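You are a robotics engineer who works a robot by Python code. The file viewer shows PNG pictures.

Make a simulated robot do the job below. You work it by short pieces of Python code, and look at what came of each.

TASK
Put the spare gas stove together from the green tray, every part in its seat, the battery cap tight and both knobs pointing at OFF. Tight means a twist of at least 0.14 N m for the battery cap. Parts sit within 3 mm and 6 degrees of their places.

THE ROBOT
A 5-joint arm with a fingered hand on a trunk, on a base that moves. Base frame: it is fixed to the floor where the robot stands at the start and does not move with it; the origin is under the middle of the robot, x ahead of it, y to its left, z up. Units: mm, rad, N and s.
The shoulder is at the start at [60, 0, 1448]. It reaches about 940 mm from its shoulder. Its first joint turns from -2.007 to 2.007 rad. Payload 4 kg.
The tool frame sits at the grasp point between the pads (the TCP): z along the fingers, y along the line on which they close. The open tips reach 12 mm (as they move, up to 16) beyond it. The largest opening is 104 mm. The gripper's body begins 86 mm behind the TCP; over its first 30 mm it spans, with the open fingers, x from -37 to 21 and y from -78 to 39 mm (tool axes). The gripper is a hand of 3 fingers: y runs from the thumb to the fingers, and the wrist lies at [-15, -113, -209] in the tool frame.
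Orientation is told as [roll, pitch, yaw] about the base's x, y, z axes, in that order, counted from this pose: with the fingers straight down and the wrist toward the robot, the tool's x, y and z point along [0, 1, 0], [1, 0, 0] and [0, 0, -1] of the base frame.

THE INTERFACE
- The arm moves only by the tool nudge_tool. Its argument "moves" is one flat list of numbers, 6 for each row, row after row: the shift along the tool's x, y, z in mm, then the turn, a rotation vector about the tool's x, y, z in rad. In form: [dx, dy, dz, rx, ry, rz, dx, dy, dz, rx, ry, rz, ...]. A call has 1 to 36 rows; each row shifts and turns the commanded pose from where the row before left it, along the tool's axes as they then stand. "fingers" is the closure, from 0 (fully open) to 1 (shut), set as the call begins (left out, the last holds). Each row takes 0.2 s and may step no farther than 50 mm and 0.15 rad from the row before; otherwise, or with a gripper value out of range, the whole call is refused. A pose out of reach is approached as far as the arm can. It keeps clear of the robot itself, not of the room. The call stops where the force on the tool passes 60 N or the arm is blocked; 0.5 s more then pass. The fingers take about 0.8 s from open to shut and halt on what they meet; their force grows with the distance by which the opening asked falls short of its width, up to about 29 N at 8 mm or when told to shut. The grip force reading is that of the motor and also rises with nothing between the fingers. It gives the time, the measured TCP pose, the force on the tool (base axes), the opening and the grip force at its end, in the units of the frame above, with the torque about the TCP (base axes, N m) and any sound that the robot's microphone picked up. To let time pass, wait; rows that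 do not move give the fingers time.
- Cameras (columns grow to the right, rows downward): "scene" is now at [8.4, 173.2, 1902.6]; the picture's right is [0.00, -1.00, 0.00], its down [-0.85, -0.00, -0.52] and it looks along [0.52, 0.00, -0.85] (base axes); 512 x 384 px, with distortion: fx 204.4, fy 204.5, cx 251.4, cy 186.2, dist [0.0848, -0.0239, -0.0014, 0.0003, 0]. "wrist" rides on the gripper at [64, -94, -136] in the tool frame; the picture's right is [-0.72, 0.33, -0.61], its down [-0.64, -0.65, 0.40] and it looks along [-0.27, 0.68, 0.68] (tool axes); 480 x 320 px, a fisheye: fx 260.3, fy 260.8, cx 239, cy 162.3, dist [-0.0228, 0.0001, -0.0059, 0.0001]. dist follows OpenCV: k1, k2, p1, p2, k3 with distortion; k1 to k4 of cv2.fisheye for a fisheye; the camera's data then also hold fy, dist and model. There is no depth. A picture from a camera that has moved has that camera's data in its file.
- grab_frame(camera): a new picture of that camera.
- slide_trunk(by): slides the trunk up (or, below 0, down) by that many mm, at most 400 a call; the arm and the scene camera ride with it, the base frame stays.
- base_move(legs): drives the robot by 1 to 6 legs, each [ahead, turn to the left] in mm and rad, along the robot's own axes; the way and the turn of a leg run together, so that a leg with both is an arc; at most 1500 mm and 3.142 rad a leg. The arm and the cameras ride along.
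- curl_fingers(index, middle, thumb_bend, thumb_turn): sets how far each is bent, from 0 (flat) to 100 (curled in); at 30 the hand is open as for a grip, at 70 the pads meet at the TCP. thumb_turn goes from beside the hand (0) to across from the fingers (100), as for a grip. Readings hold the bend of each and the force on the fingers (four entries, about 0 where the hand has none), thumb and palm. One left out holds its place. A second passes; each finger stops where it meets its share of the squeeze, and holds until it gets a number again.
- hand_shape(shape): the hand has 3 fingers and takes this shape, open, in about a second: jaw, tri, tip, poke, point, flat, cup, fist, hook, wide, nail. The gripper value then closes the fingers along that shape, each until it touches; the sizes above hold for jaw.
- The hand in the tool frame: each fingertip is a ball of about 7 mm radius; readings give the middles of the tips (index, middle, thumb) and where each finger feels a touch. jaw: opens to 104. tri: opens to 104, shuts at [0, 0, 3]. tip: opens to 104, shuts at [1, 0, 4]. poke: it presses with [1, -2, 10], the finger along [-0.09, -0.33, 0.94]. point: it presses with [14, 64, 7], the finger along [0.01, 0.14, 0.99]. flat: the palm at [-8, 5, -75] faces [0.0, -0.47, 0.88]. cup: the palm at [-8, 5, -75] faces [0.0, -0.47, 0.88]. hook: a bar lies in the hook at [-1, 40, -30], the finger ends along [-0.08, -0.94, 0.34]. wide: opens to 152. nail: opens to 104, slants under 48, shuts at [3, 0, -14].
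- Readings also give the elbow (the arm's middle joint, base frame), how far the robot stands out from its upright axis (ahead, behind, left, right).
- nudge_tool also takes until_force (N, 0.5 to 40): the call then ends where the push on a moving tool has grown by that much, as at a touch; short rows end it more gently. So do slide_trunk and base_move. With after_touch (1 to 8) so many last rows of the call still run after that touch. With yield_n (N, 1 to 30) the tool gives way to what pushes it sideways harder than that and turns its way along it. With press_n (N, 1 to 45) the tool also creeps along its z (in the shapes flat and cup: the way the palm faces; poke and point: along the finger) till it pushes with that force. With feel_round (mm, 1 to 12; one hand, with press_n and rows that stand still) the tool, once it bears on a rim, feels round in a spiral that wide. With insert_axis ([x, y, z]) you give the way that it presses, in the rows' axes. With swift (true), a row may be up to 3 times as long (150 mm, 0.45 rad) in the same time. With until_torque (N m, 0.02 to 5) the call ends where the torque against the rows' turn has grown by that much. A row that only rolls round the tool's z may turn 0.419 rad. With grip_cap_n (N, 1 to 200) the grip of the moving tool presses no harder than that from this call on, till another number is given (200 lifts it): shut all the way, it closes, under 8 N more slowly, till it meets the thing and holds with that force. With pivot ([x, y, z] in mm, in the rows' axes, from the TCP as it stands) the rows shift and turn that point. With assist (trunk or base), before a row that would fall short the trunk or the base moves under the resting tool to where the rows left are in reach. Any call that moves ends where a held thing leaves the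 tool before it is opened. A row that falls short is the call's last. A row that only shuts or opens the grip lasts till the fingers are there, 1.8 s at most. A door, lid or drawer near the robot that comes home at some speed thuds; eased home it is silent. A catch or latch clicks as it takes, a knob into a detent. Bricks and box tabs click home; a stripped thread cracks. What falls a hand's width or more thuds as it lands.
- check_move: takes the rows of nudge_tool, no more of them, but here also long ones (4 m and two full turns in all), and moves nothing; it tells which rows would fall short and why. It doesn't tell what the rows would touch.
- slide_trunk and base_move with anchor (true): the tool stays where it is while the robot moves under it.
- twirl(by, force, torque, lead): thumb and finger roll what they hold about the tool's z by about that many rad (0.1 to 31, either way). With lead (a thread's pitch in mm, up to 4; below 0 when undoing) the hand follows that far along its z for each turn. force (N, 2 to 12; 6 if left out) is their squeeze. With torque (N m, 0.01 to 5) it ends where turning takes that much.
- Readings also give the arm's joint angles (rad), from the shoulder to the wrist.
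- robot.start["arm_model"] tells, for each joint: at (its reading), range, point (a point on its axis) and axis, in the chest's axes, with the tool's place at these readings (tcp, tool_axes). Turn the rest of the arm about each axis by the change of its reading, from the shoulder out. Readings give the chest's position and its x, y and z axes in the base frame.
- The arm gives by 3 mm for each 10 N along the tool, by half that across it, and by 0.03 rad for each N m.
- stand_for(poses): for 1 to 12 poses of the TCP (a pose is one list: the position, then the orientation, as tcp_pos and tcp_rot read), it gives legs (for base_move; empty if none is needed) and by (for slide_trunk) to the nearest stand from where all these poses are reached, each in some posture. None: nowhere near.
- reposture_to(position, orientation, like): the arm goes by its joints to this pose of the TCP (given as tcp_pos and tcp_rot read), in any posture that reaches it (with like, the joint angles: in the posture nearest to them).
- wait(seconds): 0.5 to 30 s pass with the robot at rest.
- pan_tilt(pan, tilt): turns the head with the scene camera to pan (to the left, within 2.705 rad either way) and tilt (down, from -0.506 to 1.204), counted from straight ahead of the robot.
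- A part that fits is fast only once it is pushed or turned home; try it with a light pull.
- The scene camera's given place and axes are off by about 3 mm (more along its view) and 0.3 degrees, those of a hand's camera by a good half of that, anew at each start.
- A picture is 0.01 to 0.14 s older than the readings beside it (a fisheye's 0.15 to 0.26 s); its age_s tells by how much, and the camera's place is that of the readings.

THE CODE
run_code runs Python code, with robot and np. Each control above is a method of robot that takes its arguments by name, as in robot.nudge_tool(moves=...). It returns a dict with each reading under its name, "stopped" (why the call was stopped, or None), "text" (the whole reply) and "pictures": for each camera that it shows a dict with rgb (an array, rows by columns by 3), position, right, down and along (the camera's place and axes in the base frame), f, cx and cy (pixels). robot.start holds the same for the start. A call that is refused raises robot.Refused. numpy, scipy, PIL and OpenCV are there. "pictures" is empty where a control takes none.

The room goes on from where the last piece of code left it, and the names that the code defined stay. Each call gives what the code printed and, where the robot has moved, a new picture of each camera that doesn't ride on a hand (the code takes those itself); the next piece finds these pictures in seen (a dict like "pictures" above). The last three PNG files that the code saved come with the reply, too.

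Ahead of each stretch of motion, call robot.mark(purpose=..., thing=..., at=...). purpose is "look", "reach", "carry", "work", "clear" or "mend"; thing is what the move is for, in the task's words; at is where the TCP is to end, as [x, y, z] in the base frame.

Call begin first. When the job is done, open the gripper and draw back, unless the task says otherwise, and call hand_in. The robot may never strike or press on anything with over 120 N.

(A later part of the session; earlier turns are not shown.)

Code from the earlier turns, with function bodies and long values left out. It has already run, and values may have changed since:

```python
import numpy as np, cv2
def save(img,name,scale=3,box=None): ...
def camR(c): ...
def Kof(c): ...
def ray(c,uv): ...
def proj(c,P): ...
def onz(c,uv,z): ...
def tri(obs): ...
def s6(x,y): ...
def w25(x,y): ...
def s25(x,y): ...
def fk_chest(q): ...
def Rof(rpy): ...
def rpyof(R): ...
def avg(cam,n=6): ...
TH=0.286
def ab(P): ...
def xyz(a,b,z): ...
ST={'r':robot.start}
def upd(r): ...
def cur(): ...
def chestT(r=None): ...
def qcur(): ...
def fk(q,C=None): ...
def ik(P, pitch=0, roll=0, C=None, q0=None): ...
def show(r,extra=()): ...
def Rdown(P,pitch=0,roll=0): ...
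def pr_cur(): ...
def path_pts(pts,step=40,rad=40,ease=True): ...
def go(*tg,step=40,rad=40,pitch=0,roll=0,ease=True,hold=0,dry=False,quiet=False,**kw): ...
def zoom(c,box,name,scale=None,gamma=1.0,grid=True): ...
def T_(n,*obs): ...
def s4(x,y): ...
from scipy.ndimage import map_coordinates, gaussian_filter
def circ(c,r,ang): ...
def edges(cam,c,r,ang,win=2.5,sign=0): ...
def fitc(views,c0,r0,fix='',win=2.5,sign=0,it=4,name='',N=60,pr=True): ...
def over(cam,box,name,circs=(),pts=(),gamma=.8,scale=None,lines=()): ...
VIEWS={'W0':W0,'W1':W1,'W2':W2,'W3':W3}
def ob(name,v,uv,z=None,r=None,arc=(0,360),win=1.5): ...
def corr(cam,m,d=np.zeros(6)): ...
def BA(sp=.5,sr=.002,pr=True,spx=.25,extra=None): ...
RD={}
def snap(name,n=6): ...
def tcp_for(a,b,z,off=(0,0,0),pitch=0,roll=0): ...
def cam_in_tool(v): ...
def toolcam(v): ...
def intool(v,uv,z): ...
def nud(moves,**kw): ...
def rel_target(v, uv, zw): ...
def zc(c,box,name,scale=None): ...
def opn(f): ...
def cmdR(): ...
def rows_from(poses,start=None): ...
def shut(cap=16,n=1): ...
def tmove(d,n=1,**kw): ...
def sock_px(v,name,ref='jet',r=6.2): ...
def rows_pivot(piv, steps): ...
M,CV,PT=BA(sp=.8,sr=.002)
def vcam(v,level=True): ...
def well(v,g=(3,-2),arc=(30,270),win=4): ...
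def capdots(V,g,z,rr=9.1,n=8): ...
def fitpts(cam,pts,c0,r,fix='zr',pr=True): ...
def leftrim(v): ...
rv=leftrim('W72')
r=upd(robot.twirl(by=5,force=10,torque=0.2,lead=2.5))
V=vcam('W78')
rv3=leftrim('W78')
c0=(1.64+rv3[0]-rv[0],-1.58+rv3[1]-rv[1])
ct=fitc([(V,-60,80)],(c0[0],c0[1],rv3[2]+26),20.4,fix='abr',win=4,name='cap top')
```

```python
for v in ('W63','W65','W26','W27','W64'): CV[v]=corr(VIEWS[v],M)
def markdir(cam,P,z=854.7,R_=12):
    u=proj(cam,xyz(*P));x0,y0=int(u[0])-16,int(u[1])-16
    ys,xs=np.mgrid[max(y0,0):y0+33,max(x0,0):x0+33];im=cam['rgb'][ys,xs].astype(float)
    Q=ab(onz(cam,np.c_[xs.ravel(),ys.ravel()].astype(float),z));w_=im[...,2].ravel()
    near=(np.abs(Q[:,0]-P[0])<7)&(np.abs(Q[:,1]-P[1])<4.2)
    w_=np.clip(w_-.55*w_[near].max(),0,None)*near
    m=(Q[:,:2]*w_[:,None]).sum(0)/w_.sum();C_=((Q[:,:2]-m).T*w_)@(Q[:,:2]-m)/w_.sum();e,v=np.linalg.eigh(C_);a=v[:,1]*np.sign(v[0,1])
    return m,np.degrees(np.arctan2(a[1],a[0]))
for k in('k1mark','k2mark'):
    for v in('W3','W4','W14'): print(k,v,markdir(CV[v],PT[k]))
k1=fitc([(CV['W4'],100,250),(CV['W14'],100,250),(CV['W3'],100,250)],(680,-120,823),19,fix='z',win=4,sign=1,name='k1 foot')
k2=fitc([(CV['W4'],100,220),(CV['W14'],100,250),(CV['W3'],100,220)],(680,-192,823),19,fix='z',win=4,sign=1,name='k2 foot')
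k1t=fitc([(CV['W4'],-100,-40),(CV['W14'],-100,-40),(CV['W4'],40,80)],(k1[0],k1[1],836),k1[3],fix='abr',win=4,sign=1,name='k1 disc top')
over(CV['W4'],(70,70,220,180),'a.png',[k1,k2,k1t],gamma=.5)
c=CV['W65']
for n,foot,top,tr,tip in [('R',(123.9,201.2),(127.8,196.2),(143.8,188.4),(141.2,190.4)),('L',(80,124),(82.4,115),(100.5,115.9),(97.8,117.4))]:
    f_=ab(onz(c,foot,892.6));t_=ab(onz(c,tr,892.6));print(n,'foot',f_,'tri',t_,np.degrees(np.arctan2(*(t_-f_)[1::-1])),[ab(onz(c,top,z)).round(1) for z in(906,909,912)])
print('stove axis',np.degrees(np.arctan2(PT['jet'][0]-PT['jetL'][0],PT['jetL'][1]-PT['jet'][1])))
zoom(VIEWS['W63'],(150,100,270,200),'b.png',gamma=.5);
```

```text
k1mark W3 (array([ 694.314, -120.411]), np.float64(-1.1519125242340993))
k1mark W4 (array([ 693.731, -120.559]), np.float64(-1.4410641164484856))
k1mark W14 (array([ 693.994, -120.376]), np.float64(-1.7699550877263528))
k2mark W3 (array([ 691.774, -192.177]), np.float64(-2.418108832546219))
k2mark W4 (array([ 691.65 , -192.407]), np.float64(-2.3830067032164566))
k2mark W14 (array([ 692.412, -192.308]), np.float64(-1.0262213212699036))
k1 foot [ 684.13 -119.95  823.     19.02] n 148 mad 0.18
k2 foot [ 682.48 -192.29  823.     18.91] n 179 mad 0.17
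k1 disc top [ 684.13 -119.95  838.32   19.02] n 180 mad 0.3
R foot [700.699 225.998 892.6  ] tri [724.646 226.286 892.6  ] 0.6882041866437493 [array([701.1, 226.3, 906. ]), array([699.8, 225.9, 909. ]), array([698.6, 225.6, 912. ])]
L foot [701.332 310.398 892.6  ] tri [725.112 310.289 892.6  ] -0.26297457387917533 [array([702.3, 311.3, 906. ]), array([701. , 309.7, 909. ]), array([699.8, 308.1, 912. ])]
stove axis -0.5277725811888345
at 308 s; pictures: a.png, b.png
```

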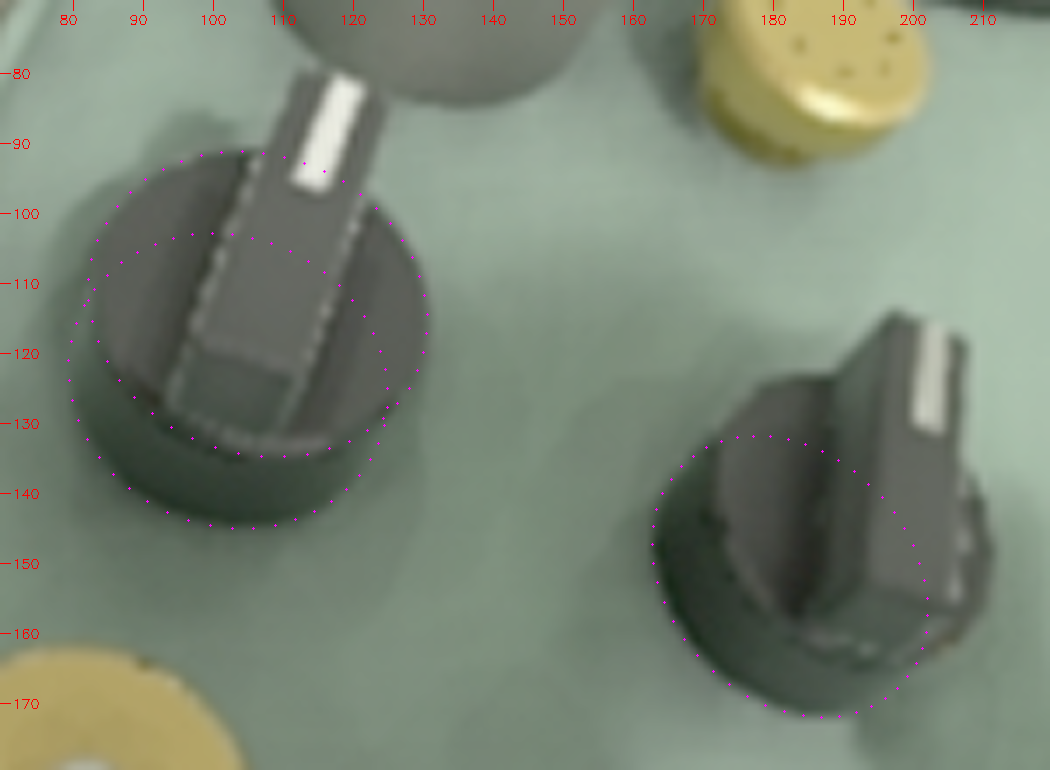

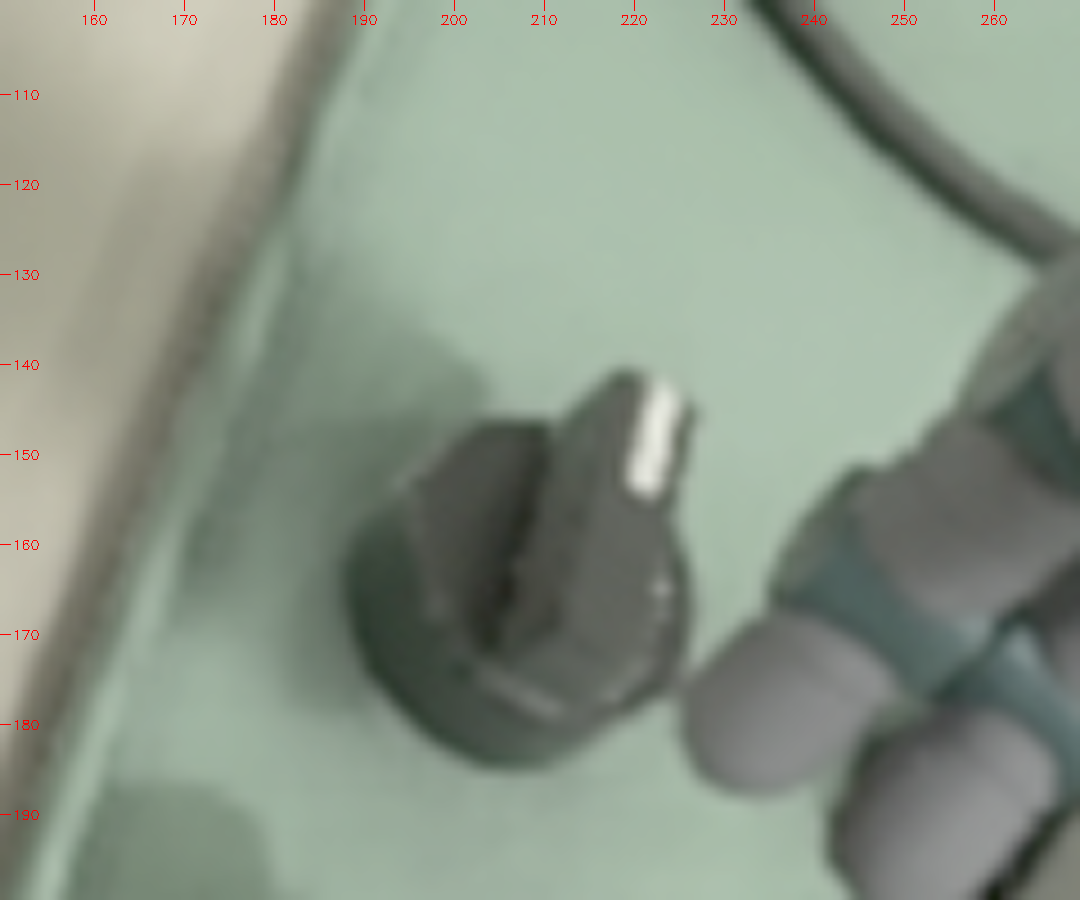

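```python
SPR=np.array([700.7,226.0]);SPL=np.array([701.3,310.4])
def hyaw(a,b,off=(0,1.4,0)):
    Q=tcp_for(a,b,870,off);return rpyof(Rdown(Q))[2]-TH
print(np.degrees([hyaw(*k1[:2]),hyaw(*k2[:2]),hyaw(*SPR),hyaw(*SPL)]))
p,R=cur()
robot.mark(purpose='clear',thing='battery cap',at=list(p+[0,0,45]))
opn(.48)
tg=tcp_for(k1[0],k1[1],876,(-.4,1.4,0))
robot.mark(purpose='reach',thing='knob',at=list(tg+[0,0,-38]))
go(p+[0,0,45],xyz(770,30,955),tg+[0,0,45],tg,step=48,rad=30)
W79=snap('W79',10)
def knob(v,g=(1.4,-.4),z0=None,ang=0,show_=None,win=4):
    V=vcam(v);zt=RD[v]['tcp_pos'][2];z0=823-zt if z0 is None else z0
    f=fitc([(V,75,175)],(g[0],g[1],z0),19,fix='zr',win=win,sign=1,name='knob foot')
    zz=z0+31.7;u=proj(V,xyz(f[0],f[1],zz));ys,xs=np.mgrid[int(u[1])-32:int(u[1])+33,int(u[0])-32:int(u[0])+33]
    im=V['rgb'][ys,xs].astype(float);Q=ab(onz(V,np.c_[xs.ravel(),ys.ravel()].astype(float),zz));w_=im[...,2].ravel()
    e=np.array([np.cos(ang),np.sin(ang)]);near=np.linalg.norm(Q[:,:2]-f[:2]-10*e,axis=1)<4
    from scipy.ndimage import label
    mxv=w_[near].max();lab,_=label((w_>.68*mxv).reshape(xs.shape));k=lab.ravel()[np.nonzero(near)[0][w_[near].argmax()]]
    w2=np.clip(w_-.68*mxv,0,None)*(lab.ravel()==k)
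    m=(Q[:,:2]*w2[:,None]).sum(0)/w2.sum();C_=((Q[:,:2]-m).T*w2)@(Q[:,:2]-m)/w2.sum();ev,vv=np.linalg.eigh(C_);a=vv[:,1]*np.sign(vv[:,1]@e)
    h1=np.arctan2(a[1],a[0]);h2=np.arctan2(m[1]-f[1],m[0]-f[0]);yw=RD[v]['tcp_rot'][2]-TH
    print('mark at',(m-f[:2]).round(1),'in hand: axis',np.degrees(h1).round(1),'by place',np.degrees(h2).round(1),'| hand yaw',np.degrees(yw).round(1),'size',np.sqrt(ev).round(1))
    if show_: over(V,(160,150,290,280),show_,[f,(f[0],f[1],z0+15.3,19)],[(f[0],f[1],zz)],gamma=.55,lines=[((m[0]-8*a[0],m[1]-8*a[1],zz),(m[0]+8*a[0],m[1]+8*a[1],zz))])
    return f,h1,h2
f,h1,h2=knob('W79',ang=.22,show_='a.png')
```

```text
[-13.771 -22.017  25.747  33.217]
t 311.5 stop None | ab [ 682.8 -120.5  876.9] rot [0.004, -0.001, 0.043] F [0.3, 0.2, 0.5] T [0.02, 0.01, 0.02] gap 52.5 gf 0.0 ff [0.0, 0.1, 0.1, 0.1, 0.1, 0.0]
    joints allow a turn about the tool's z of [0.0, 0.0]
   err [ 0.3 -1.3  0.9]
snap W79 fk-read [-1.2  1.3 -1.9] [-0.9 -1.  -0.5]
knob foot [  3.51   1.43 -53.9   19.  ] n 54 mad 0.18
mark at [8.6 1.8] in hand: axis 13.6 by place 12.1 | hand yaw -13.9 size [0.7 3.7]
at 311 s; pictures: scene, a.png
```

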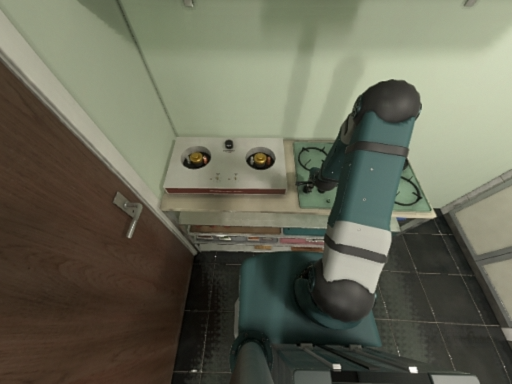

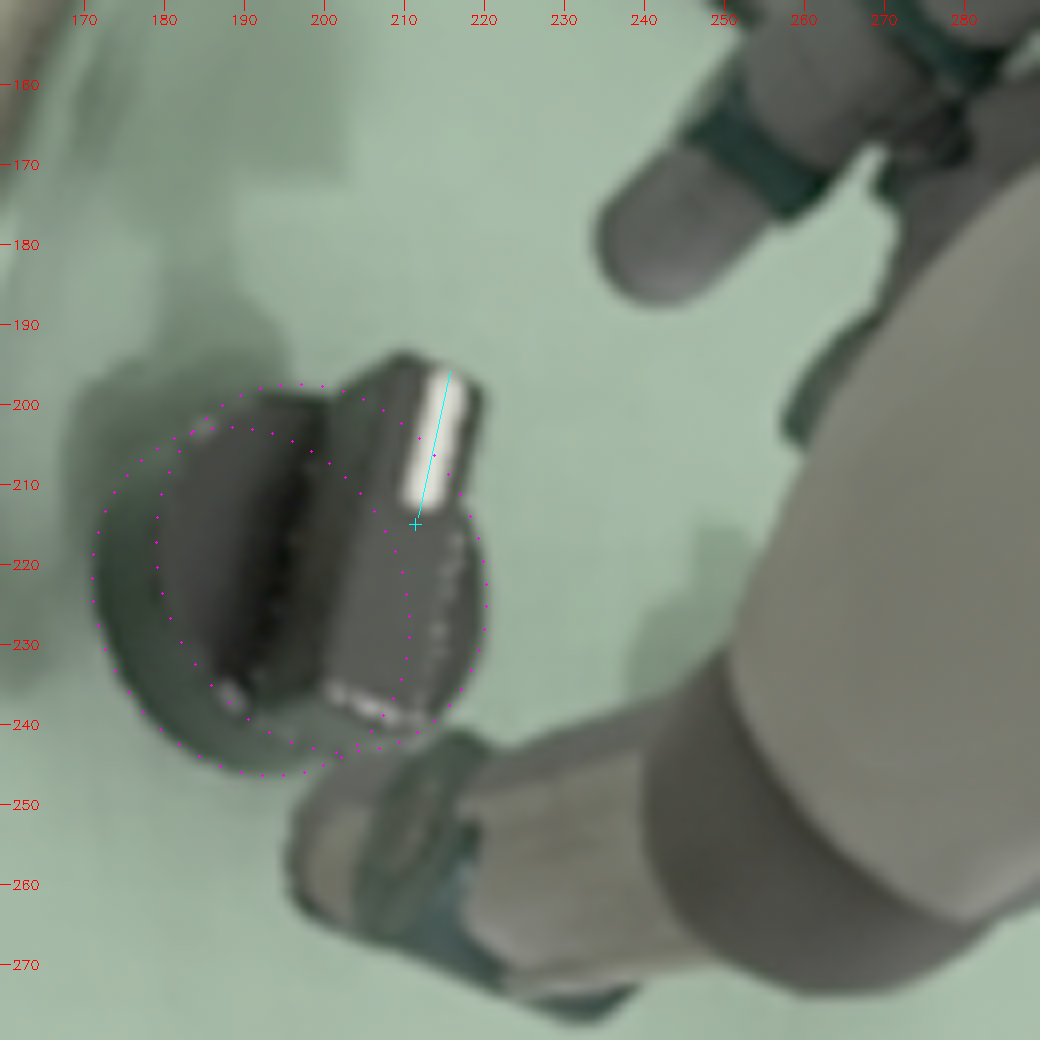

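```python
p,R=cur()
d=R@np.array([f[1]+.4,f[0]-1.4,0])
mv=rows_pivot((0,0,0),[(d+[0,0,-8],0,0)]+[([0,0,-8],0,0)]*2+[([0,0,-5],0,0)]*2+[([0,0,-2],0,0)]*5+[([0,0,1],0,0)])
r=nud(mv,until_force=2.5,after_touch=1)
W80=snap('W80',10)
f,h1,h2=knob('W80',ang=.22,show_='a.png');print(r['fingertips'])
```

```text
t 314.8 stop None | ab [ 684.8 -118.1  837.3] rot [0.005, -0.002, 0.045] F [-0.8, 1.1, 0.2] T [0.0, -0.03, 0.01] gap 54.6 gf 0.0 ff [0.0, 0.1, 0.0, 0.0, 0.1, 0.0]
    joints allow a turn about the tool's z of [0.0, 0.0]
    a touch in row 10; it went on from row 11 
snap W80 fk-read [0.4 1.1 0.2] [ 0.6 -2.  -0.6]
knob foot [  1.51  -0.81 -14.3   19.  ] n 55 mad 0.09
mark at [7.9 1.8] in hand: axis 13.4 by place 12.6 | hand yaw -13.8 size [0.7 3.3]
[[0.9, 33.6, 4.3], [-9.2, -4.3, -46.9], [0.3, -34.6, 2.8]]
at 315 s; pictures: scene, a.png
```

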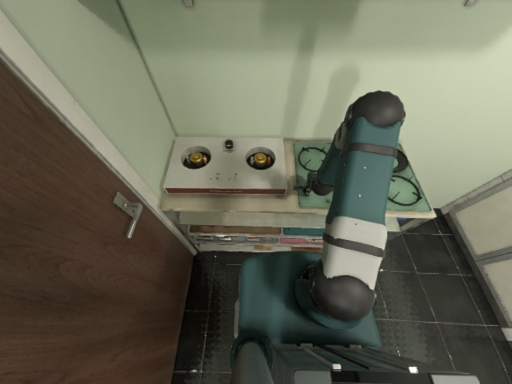

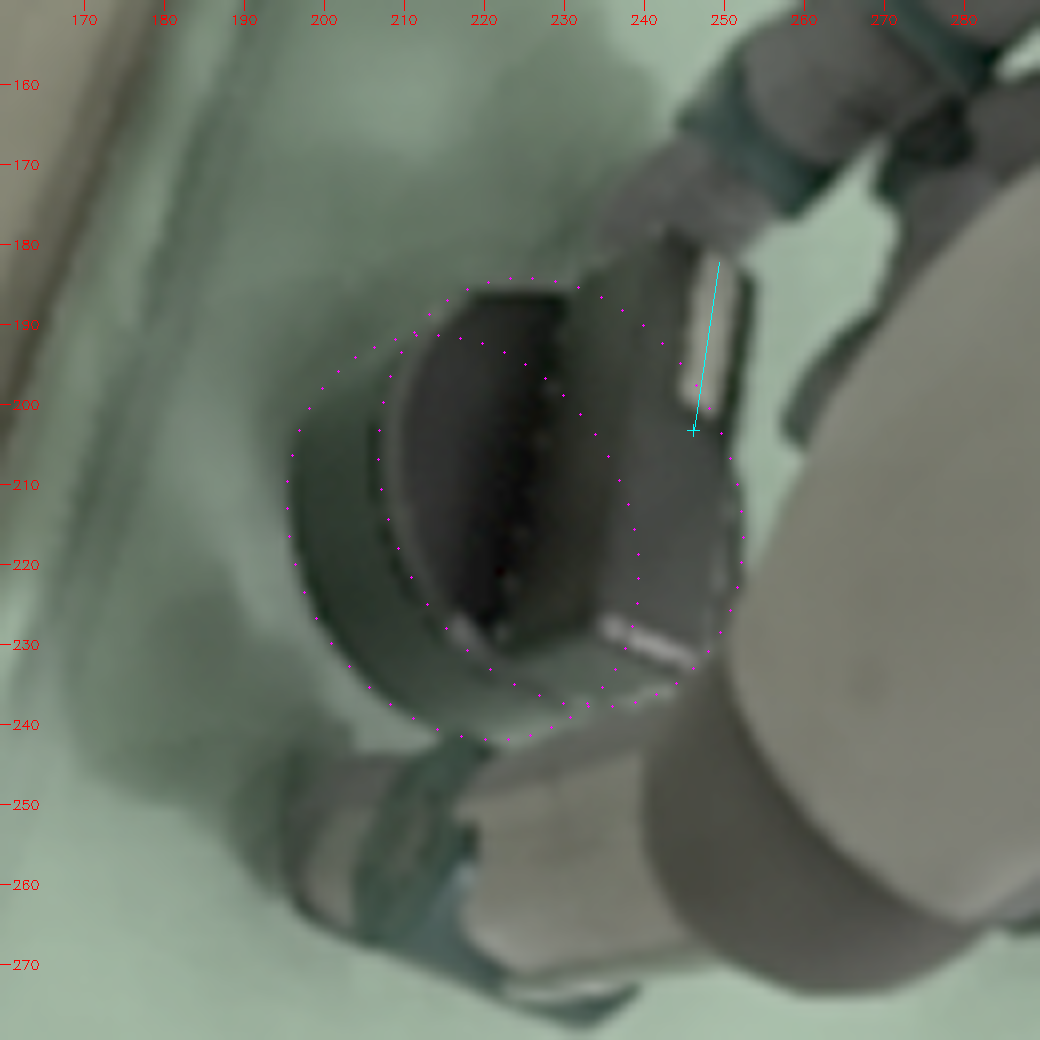

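```python
robot.mark(purpose='work',thing='knob',at=list(cur()[0]))
r=upd(robot.twirl(by=0.69,force=4));show(r);print(r['fingertips'])
W81=snap('W81',10)
zoom(W81,(160,150,290,280),'b.png',gamma=.55)
f,h1,h2=knob('W81',ang=-.4,show_='a.png')
```

```text
t 322.4 stop None | ab [ 684.8 -118.2  837.3] rot [0.005, -0.004, 0.045] F [-0.4, 0.0, -0.4] T [-0.03, -0.04, -0.02] gap 35.2 gf 0.1 ff [0.0, 0.1, 0.0, 0.0, 0.0, 0.1]
    mean force [-0.01, -0.11, 0.09]
    fingers rolled 0.646
    strokes 2
[[6.9, 25.3, 4.7], [-9.2, -4.3, -46.9], [-7.4, -27.7, 4.8]]
snap W81 fk-read [0.4 1.2 0.2] [ 0.5  0.  -0.7]
knob foot [  0.31  -0.66 -14.3   19.  ] n 58 mad 0.18
mark at [21.8 -4.1] in hand: axis -24.8 by place -10.7 | hand yaw -13.8 size [2.8 7.9]
at 322 s; pictures: scene, b.png, a.png
```

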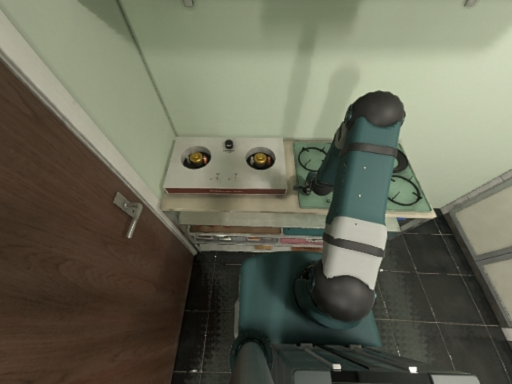

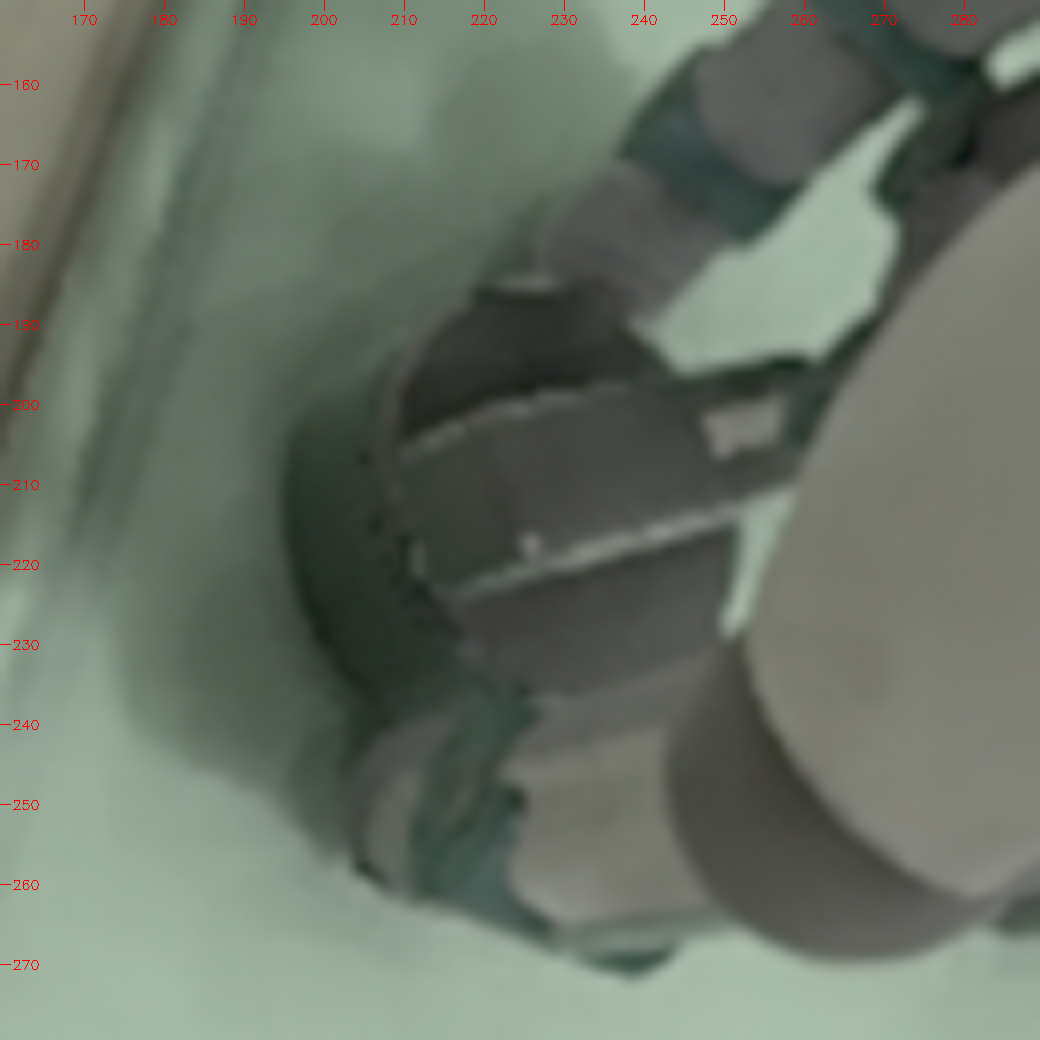

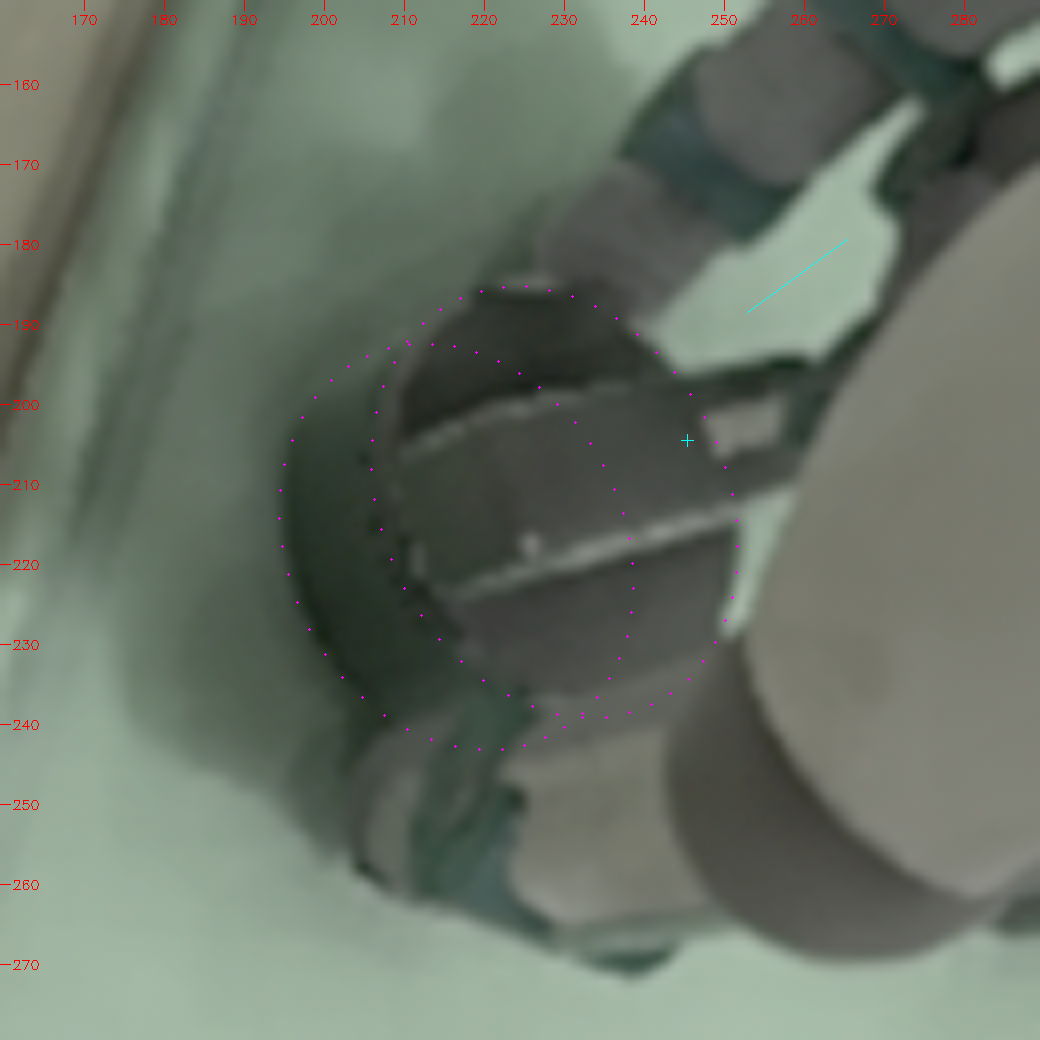

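```python
def edgeline(V,p0,p1,z,mode='ridge',win=2.5,n=30):
    p0=np.array(p0,float);p1=np.array(p1,float);t=(p1-p0)/np.linalg.norm(p1-p0);nn=np.array([-t[1],t[0]])
    g=gaussian_filter(V['rgb'].astype(float).mean(2),.5);s=np.arange(-win,win+.01,.1);pts=[]
    for u in np.linspace(0,1,n):
        q=p0+(p1-p0)*u+nn*s[:,None];v=map_coordinates(g,[q[:,1],q[:,0]],order=3)
        if mode=='edge': v=np.abs(np.gradient(v))
        pts.append(q[v.argmax()])
    Q=ab(onz(V,np.array(pts),z))[:,:2]
    for _ in range(3):
        m=Q.mean(0);a=np.linalg.svd(Q-m)[2][0];a*=np.sign(a[0]);e=(Q-m)@np.array([-a[1],a[0]]);Q=Q[np.abs(e)<max(.15,2*e.std())]
    print('edge',np.degrees(np.arctan2(a[1],a[0])).round(1),'at',m.round(1),'rms',e.std().round(2));return np.arctan2(a[1],a[0]),m
V=vcam('W81');zz=-14.3+31
edgeline(V,(227,220),(250,213.5),zz);edgeline(V,(223,200.3),(238,197.7),zz);edgeline(V,(246,196.5),(258,194.3),zz,'edge')
print(ab(onz(V,[(248.5,204),(257,201.8)],zz+.7)))
V=vcam('W80');print(ab(onz(V,[(246.3,200),(249.3,182)],zz+.7)))
```

```text
edge -42.0 at [-9.7 -0.2] rms 0.08
edge -42.2 at [-3.4  9.8] rms 0.14
edge -42.8 at [10.8 -2.8] rms 0.09
[[ 2.244 -2.551 17.4  ]
 [ 8.235 -7.887 17.4  ]]
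[[ 3.679  0.004 17.4  ]
 [17.285  3.002 17.4  ]]
at 322 s; pictures: none, as the robot has not moved
```

```python
robot.mark(purpose='work',thing='knob',at=list(cur()[0]))
r=upd(robot.twirl(by=-0.16,force=4));show(r);print(r['fingertips'])
W82=snap('W82',10)
zoom(W82,(190,165,280,255),'b.png',gamma=.55);
```

```text
t 327.5 stop None | ab [ 684.8 -118.2  837.3] rot [0.005, -0.004, 0.045] F [0.1, 0.0, -0.4] T [-0.03, -0.01, 0.01] gap 39.3 gf 0.0 ff [0.0, 0.0, 0.0, 0.1, 0.1, 0.0]
    mean force [-0.32, 0.02, 0.26]
    fingers rolled -0.14
    strokes 1
[[0.9, 28.8, 5.4], [-7.5, -3.6, -47.0], [-0.4, -27.4, 3.4]]
snap W82 fk-read [0.4 1.2 0.2] [ 0.5  0.  -0.6]
at 327 s; pictures: scene, b.png
```

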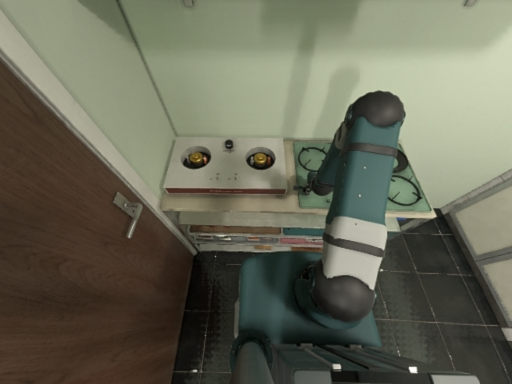

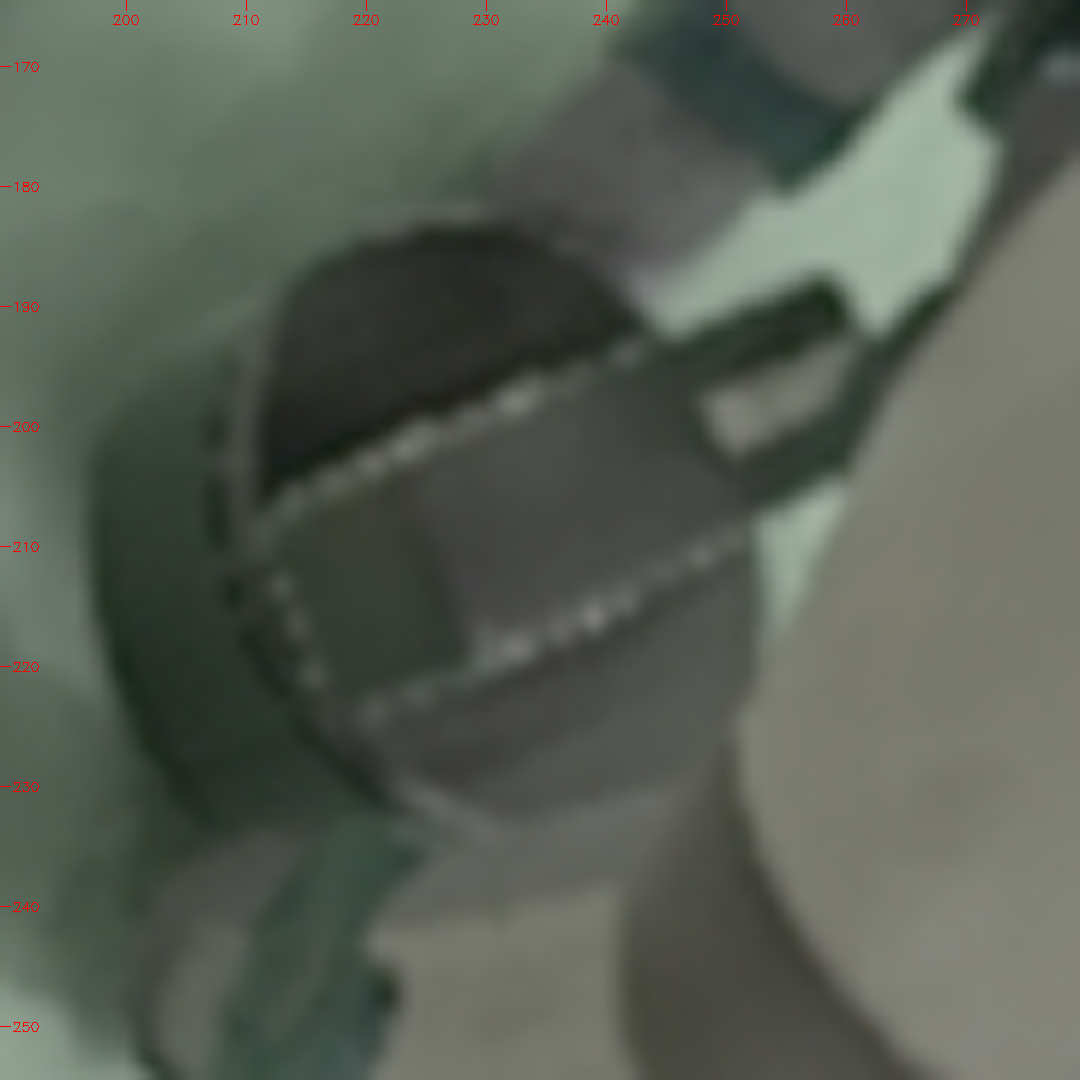

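```python
V=vcam('W82')
print(edgeline(V,(224,201),(243,193.3),-14.3+31))
print(edgeline(V,(230,219.5),(250,210),-14.3+31))
print(edgeline(V,(246,192.5),(257,187.5),-14.3+31,'edge'))
p,R=cur();print(ab(p))
zoom(VIEWS['W82'],(170,130,330,270),'a.png')
```

```text
edge -33.8 at [-0.7  8.3] rms 0.15
(np.float64(-0.5898579592227637), array([-0.666,  8.272]))
edge -33.5 at [-8.  -0.2] rms 0.14
(np.float64(-0.5847738006214118), array([-8.029, -0.228]))
edge -33.7 at [13.8 -1.1] rms 0.09
(np.float64(-0.5874603768675453), array([13.805, -1.132]))
[ 684.773 -118.187  837.3  ]
at 327 s; pictures: a.png
```

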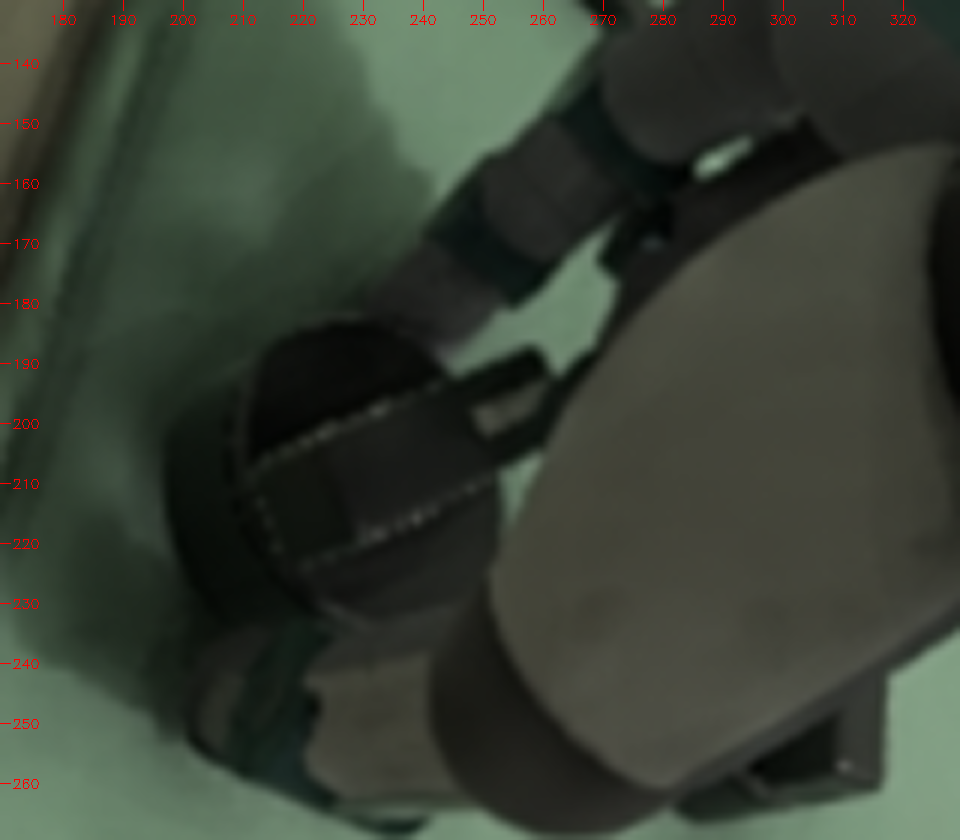

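```python
robot.mark(purpose='reach',thing='knob',at=[float(x) for x in cur()[0]])
r=shut(24,3)
snap('W83');V=vcam('W83')
zoom(VIEWS['W83'],(170,130,330,270),'a.png')
zt=RD['W83']['tcp_pos'][2]
f=fitc([(V,75,175)],(2,-.4,823-zt),19,fix='zr',win=4,sign=1,name='knob foot')
```

```text
t 329.0 stop None | ab [ 684.8 -118.2  837.3] rot [0.005, -0.004, 0.045] F [0.2, 0.1, -0.1] T [0.01, 0.01, -0.03] gap 31.9 gf 24.2 ff [22.8, 0.1, 0.0, 0.0, 22.7, 0.0]
    mean force [0.06, 0.05, 0.07]
    touch [[6.9, 18.2, 4.3], None, [1.4, -17.3, 2.8]]
    joints allow a turn about the tool's z of [0.0, 0.0]
   tips [[7.9, 22.3, 3.8], [-7.8, -4.0, -55.3], [-1.9, -23.5, 3.3]]
snap W83 fk-read [0.4 1.2 0.1] [ 0.5  0.1 -0.6]
knob foot [  2.79   1.19 -14.3   19.  ] n 60 mad 0.19
at 329 s; pictures: scene, a.png
```

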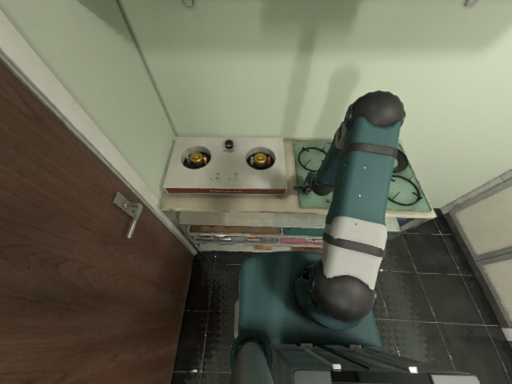

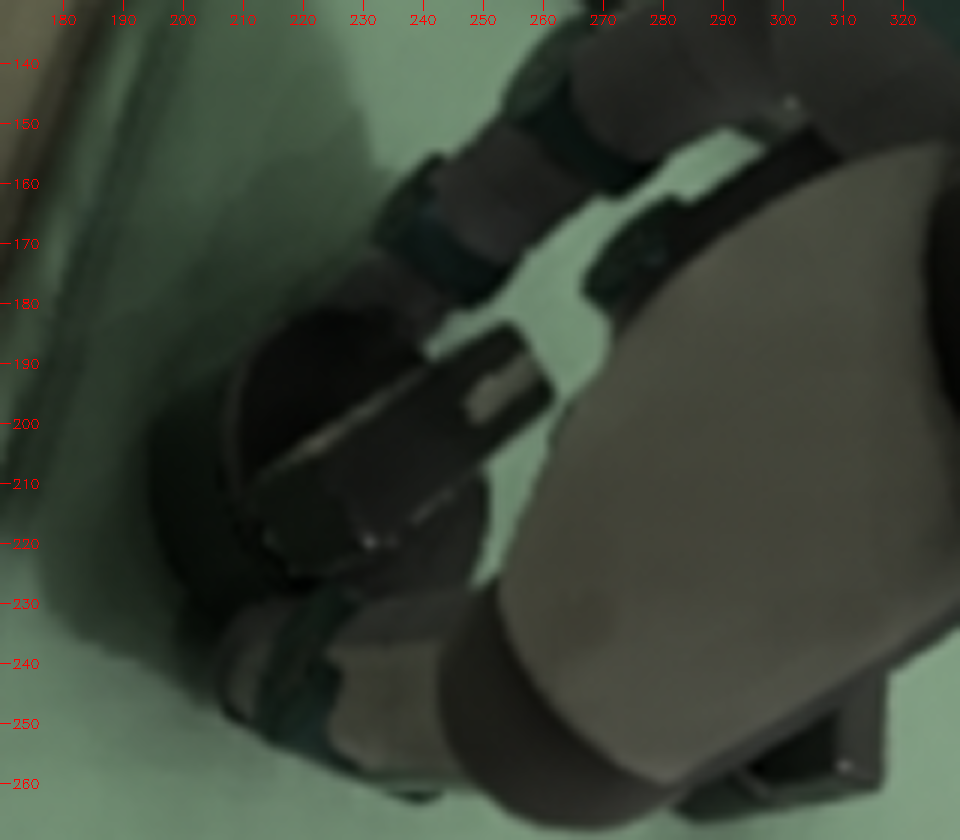

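```python
V=vcam('W83')
edgeline(V,(222,203),(238,192.5),-14.3+31)
edgeline(V,(232,220),(248,210),-14.3+31)
edgeline(V,(243,189.5),(253,184),-14.3+31,'edge')
edgeline(V,(252,206.3),(261,199),-14.3+31,'edge')
knob('W83',(2.8,1.2),ang=-.4,show_='a.png')
print(ST['r']['text'])
```

```text
edge -24.8 at [-2.6 10.3] rms 0.05
edge -25.5 at [-6.6 -0.9] rms 0.11
edge -29.5 at [14.1  2.5] rms 0.06
edge -24.7 at [ 8.2 -7.5] rms 0.06
knob foot [  2.79   1.19 -14.3   19.  ] n 60 mad 0.2
mark at [14.8 -9.5] in hand: axis 9.4 by place -32.7 | hand yaw -13.8 size [ 5.8 13.3]
time: 329.0
tcp_pos: [690.3, 79.8, 837.3]
tcp_rot: [0.005, -0.004, 0.045]
contact_force: [0.2, 0.1, -0.1]
mean force: [0.06, 0.05, 0.07]
wrist_torque: [0.01, 0.01, -0.03]
finger_gap: 31.9
grasp_force: 24.2
shape: tip
bend: [58.0, 99.0, 58.0, 100.0]
finger forces: [22.8, 0.1, 0.0, 0.0, 22.7, 0.0]
fingertips: [[7.9, 22.3, 3.8], [-7.8, -4.0, -55.3], [-1.9, -23.5, 3.3]]
touch: [[6.9, 18.2, 4.3], -, [1.4, -17.3, 2.8]]
joint angles: [0.236, 0.958, 0.0, 2.119, 0.0, -0.585, 0.009]
elbow: [515.1, 54.3, 1397.6]
joints allow a turn about the tool's z of: [0.0, 0.0]
trunk travel left (down, up): [-747.0, 243.0]
robot x, y, heading: [160.9, 21.9, 0.29]
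stands out: [573.0, 286.0, 326.0, 326.0]
chest position: [160.9, 24.3, 1232.9]
chest axes: [[0.959, 0.2836, -0.0001], [-0.2836, 0.959, 0.0], [0.0, 0.0001, 1.0]]
head pan, tilt: [0.003, 1.021]
at 329 s; pictures: a.png
```

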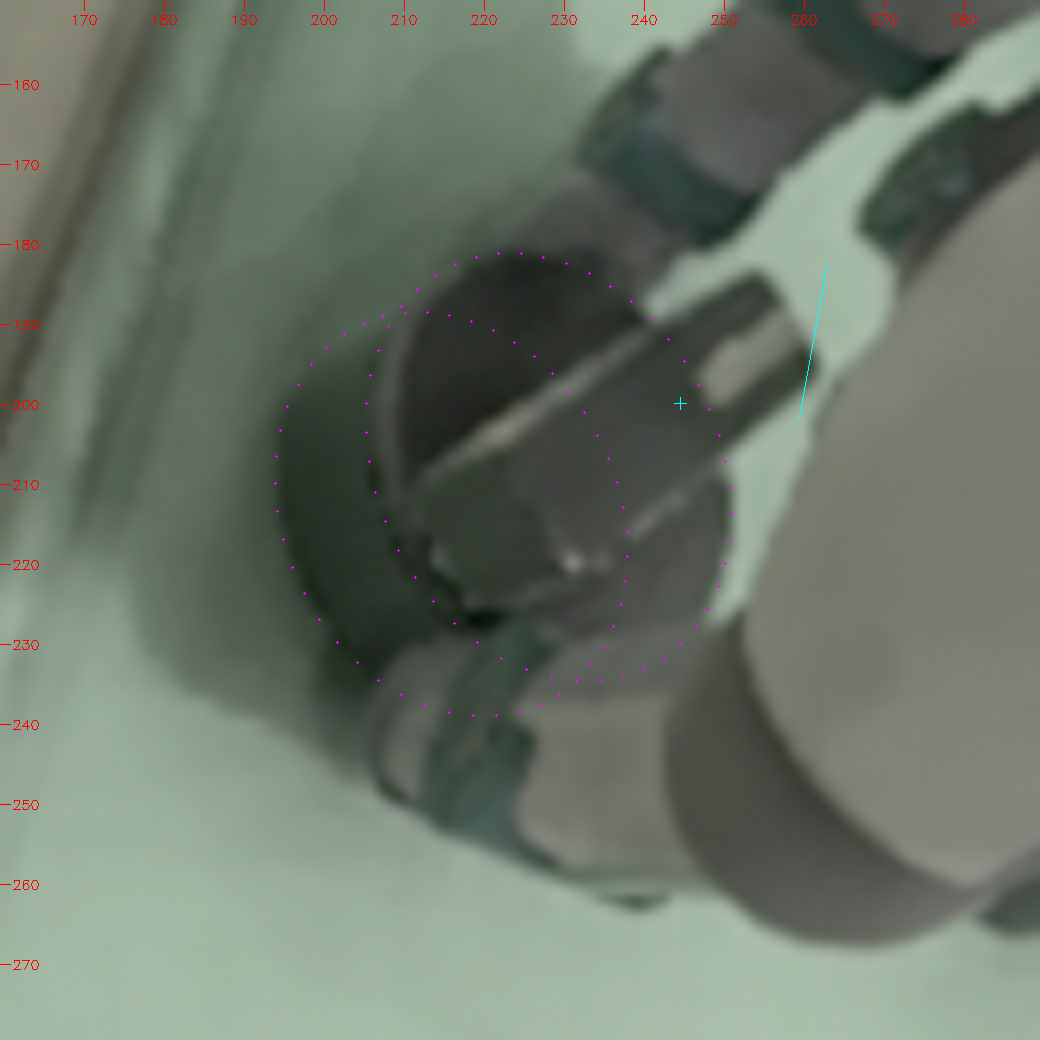

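```python
print(SPR,SPL,k1,k2)
off=(1.2,2.8,0)
Q=tcp_for(SPR[0],SPR[1],951,off)
robot.mark(purpose='carry',thing='knob',at=[float(x) for x in tcp_for(SPR[0],SPR[1],908,off)])
p=ab(cur()[0])
r=go(xyz(p[0],p[1],905),xyz(p[0]+6,-20,955),xyz(698,150,960),Q)
print(r['fingertips'])
snap('W84');save(VIEWS['W84']['rgb'],'b.png',2)
zoom(VIEWS['W84'],(140,130,300,280),'a.png')
```

```text
[700.7 226. ] [701.3 310.4] [ 684.13  -119.946  823.      19.024] [ 682.482 -192.288  823.      18.908]
t 332.0 stop None | ab [698.1 223.1 951.1] rot [0.001, 0.002, 0.734] F [-0.7, -1.0, -0.2] T [-0.02, 0.0, 0.03] gap 28.1 gf 24.2 ff [24.0, 0.0, 0.1, 0.1, 24.0, 0.1]
    touch [[-0.6, 19.5, 3.9], None, [-0.8, -18.1, 2.5]]
    joints allow a turn about the tool's z of [0.0, 0.0]
   err [-0.4 -0.7  0.1]
[[0.0, 22.0, 3.6], [-7.3, -2.8, -58.9], [-2.2, -22.9, 3.2]]
snap W84 fk-read [ 0.2  1.7 -0.8] [-0.2 -1.5  0.5]
at 332 s; pictures: scene, b.png, a.png
```

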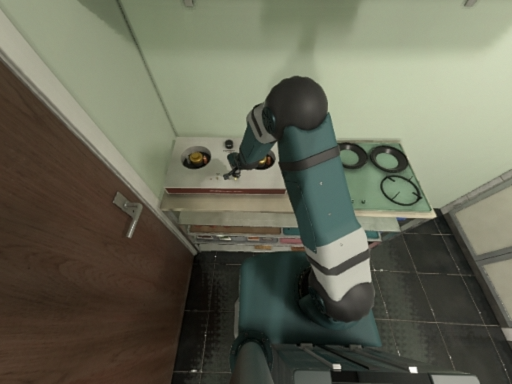

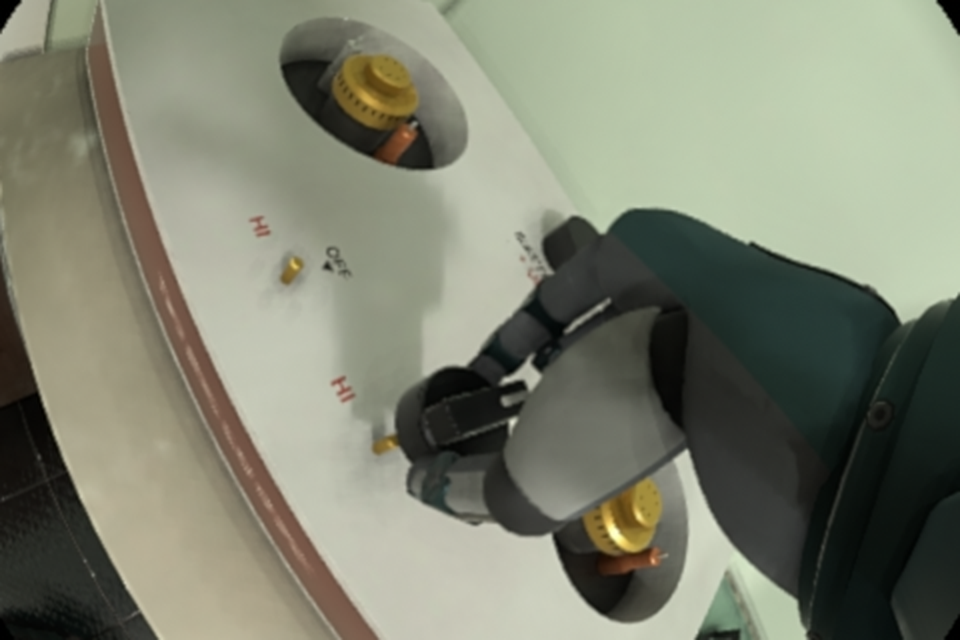

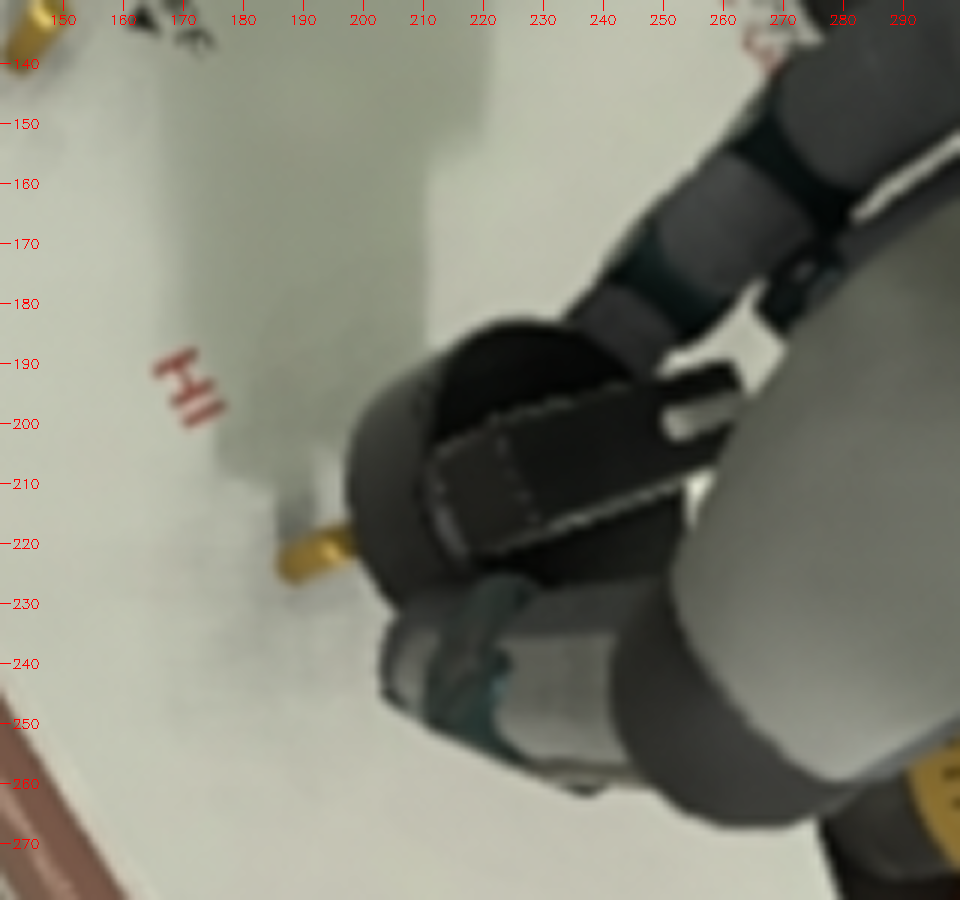

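```python
V=vcam('W84')
edgeline(V,(225,198.5),(243,193.5),-14.3+31)
edgeline(V,(230,217.5),(250,210.5),-14.3+31)
edgeline(V,(250,193),(259,190),-14.3+31,'edge')
f=fitc([(V,70,185)],(2,-1.5,-14.3),19,fix='zr',win=4,sign=1,name='knob foot')
f2=fitc([(V,-10,45)],(f[0],f[1],1),19,fix='zrb',win=2,sign=1,name='knob top')
over(V,(160,150,290,280),'a.png',[f,(f[0],f[1],1,19)],[(f[0],f[1],17.4)],gamma=.55)
zoom(VIEWS['W84'],(120,100,190,160),'b.png')
```

```text
edge -39.7 at [0.3 8.4] rms 0.17
edge -38.7 at [-7.5 -0.3] rms 0.07
edge -36.7 at [14.7 -3.4] rms 0.11
knob foot [  3.48  -1.29 -14.3   19.  ] n 54 mad 0.18
knob top [ 3.47 -1.29  1.   19.  ] n 60 mad 0.25
at 332 s; pictures: a.png, b.png
```

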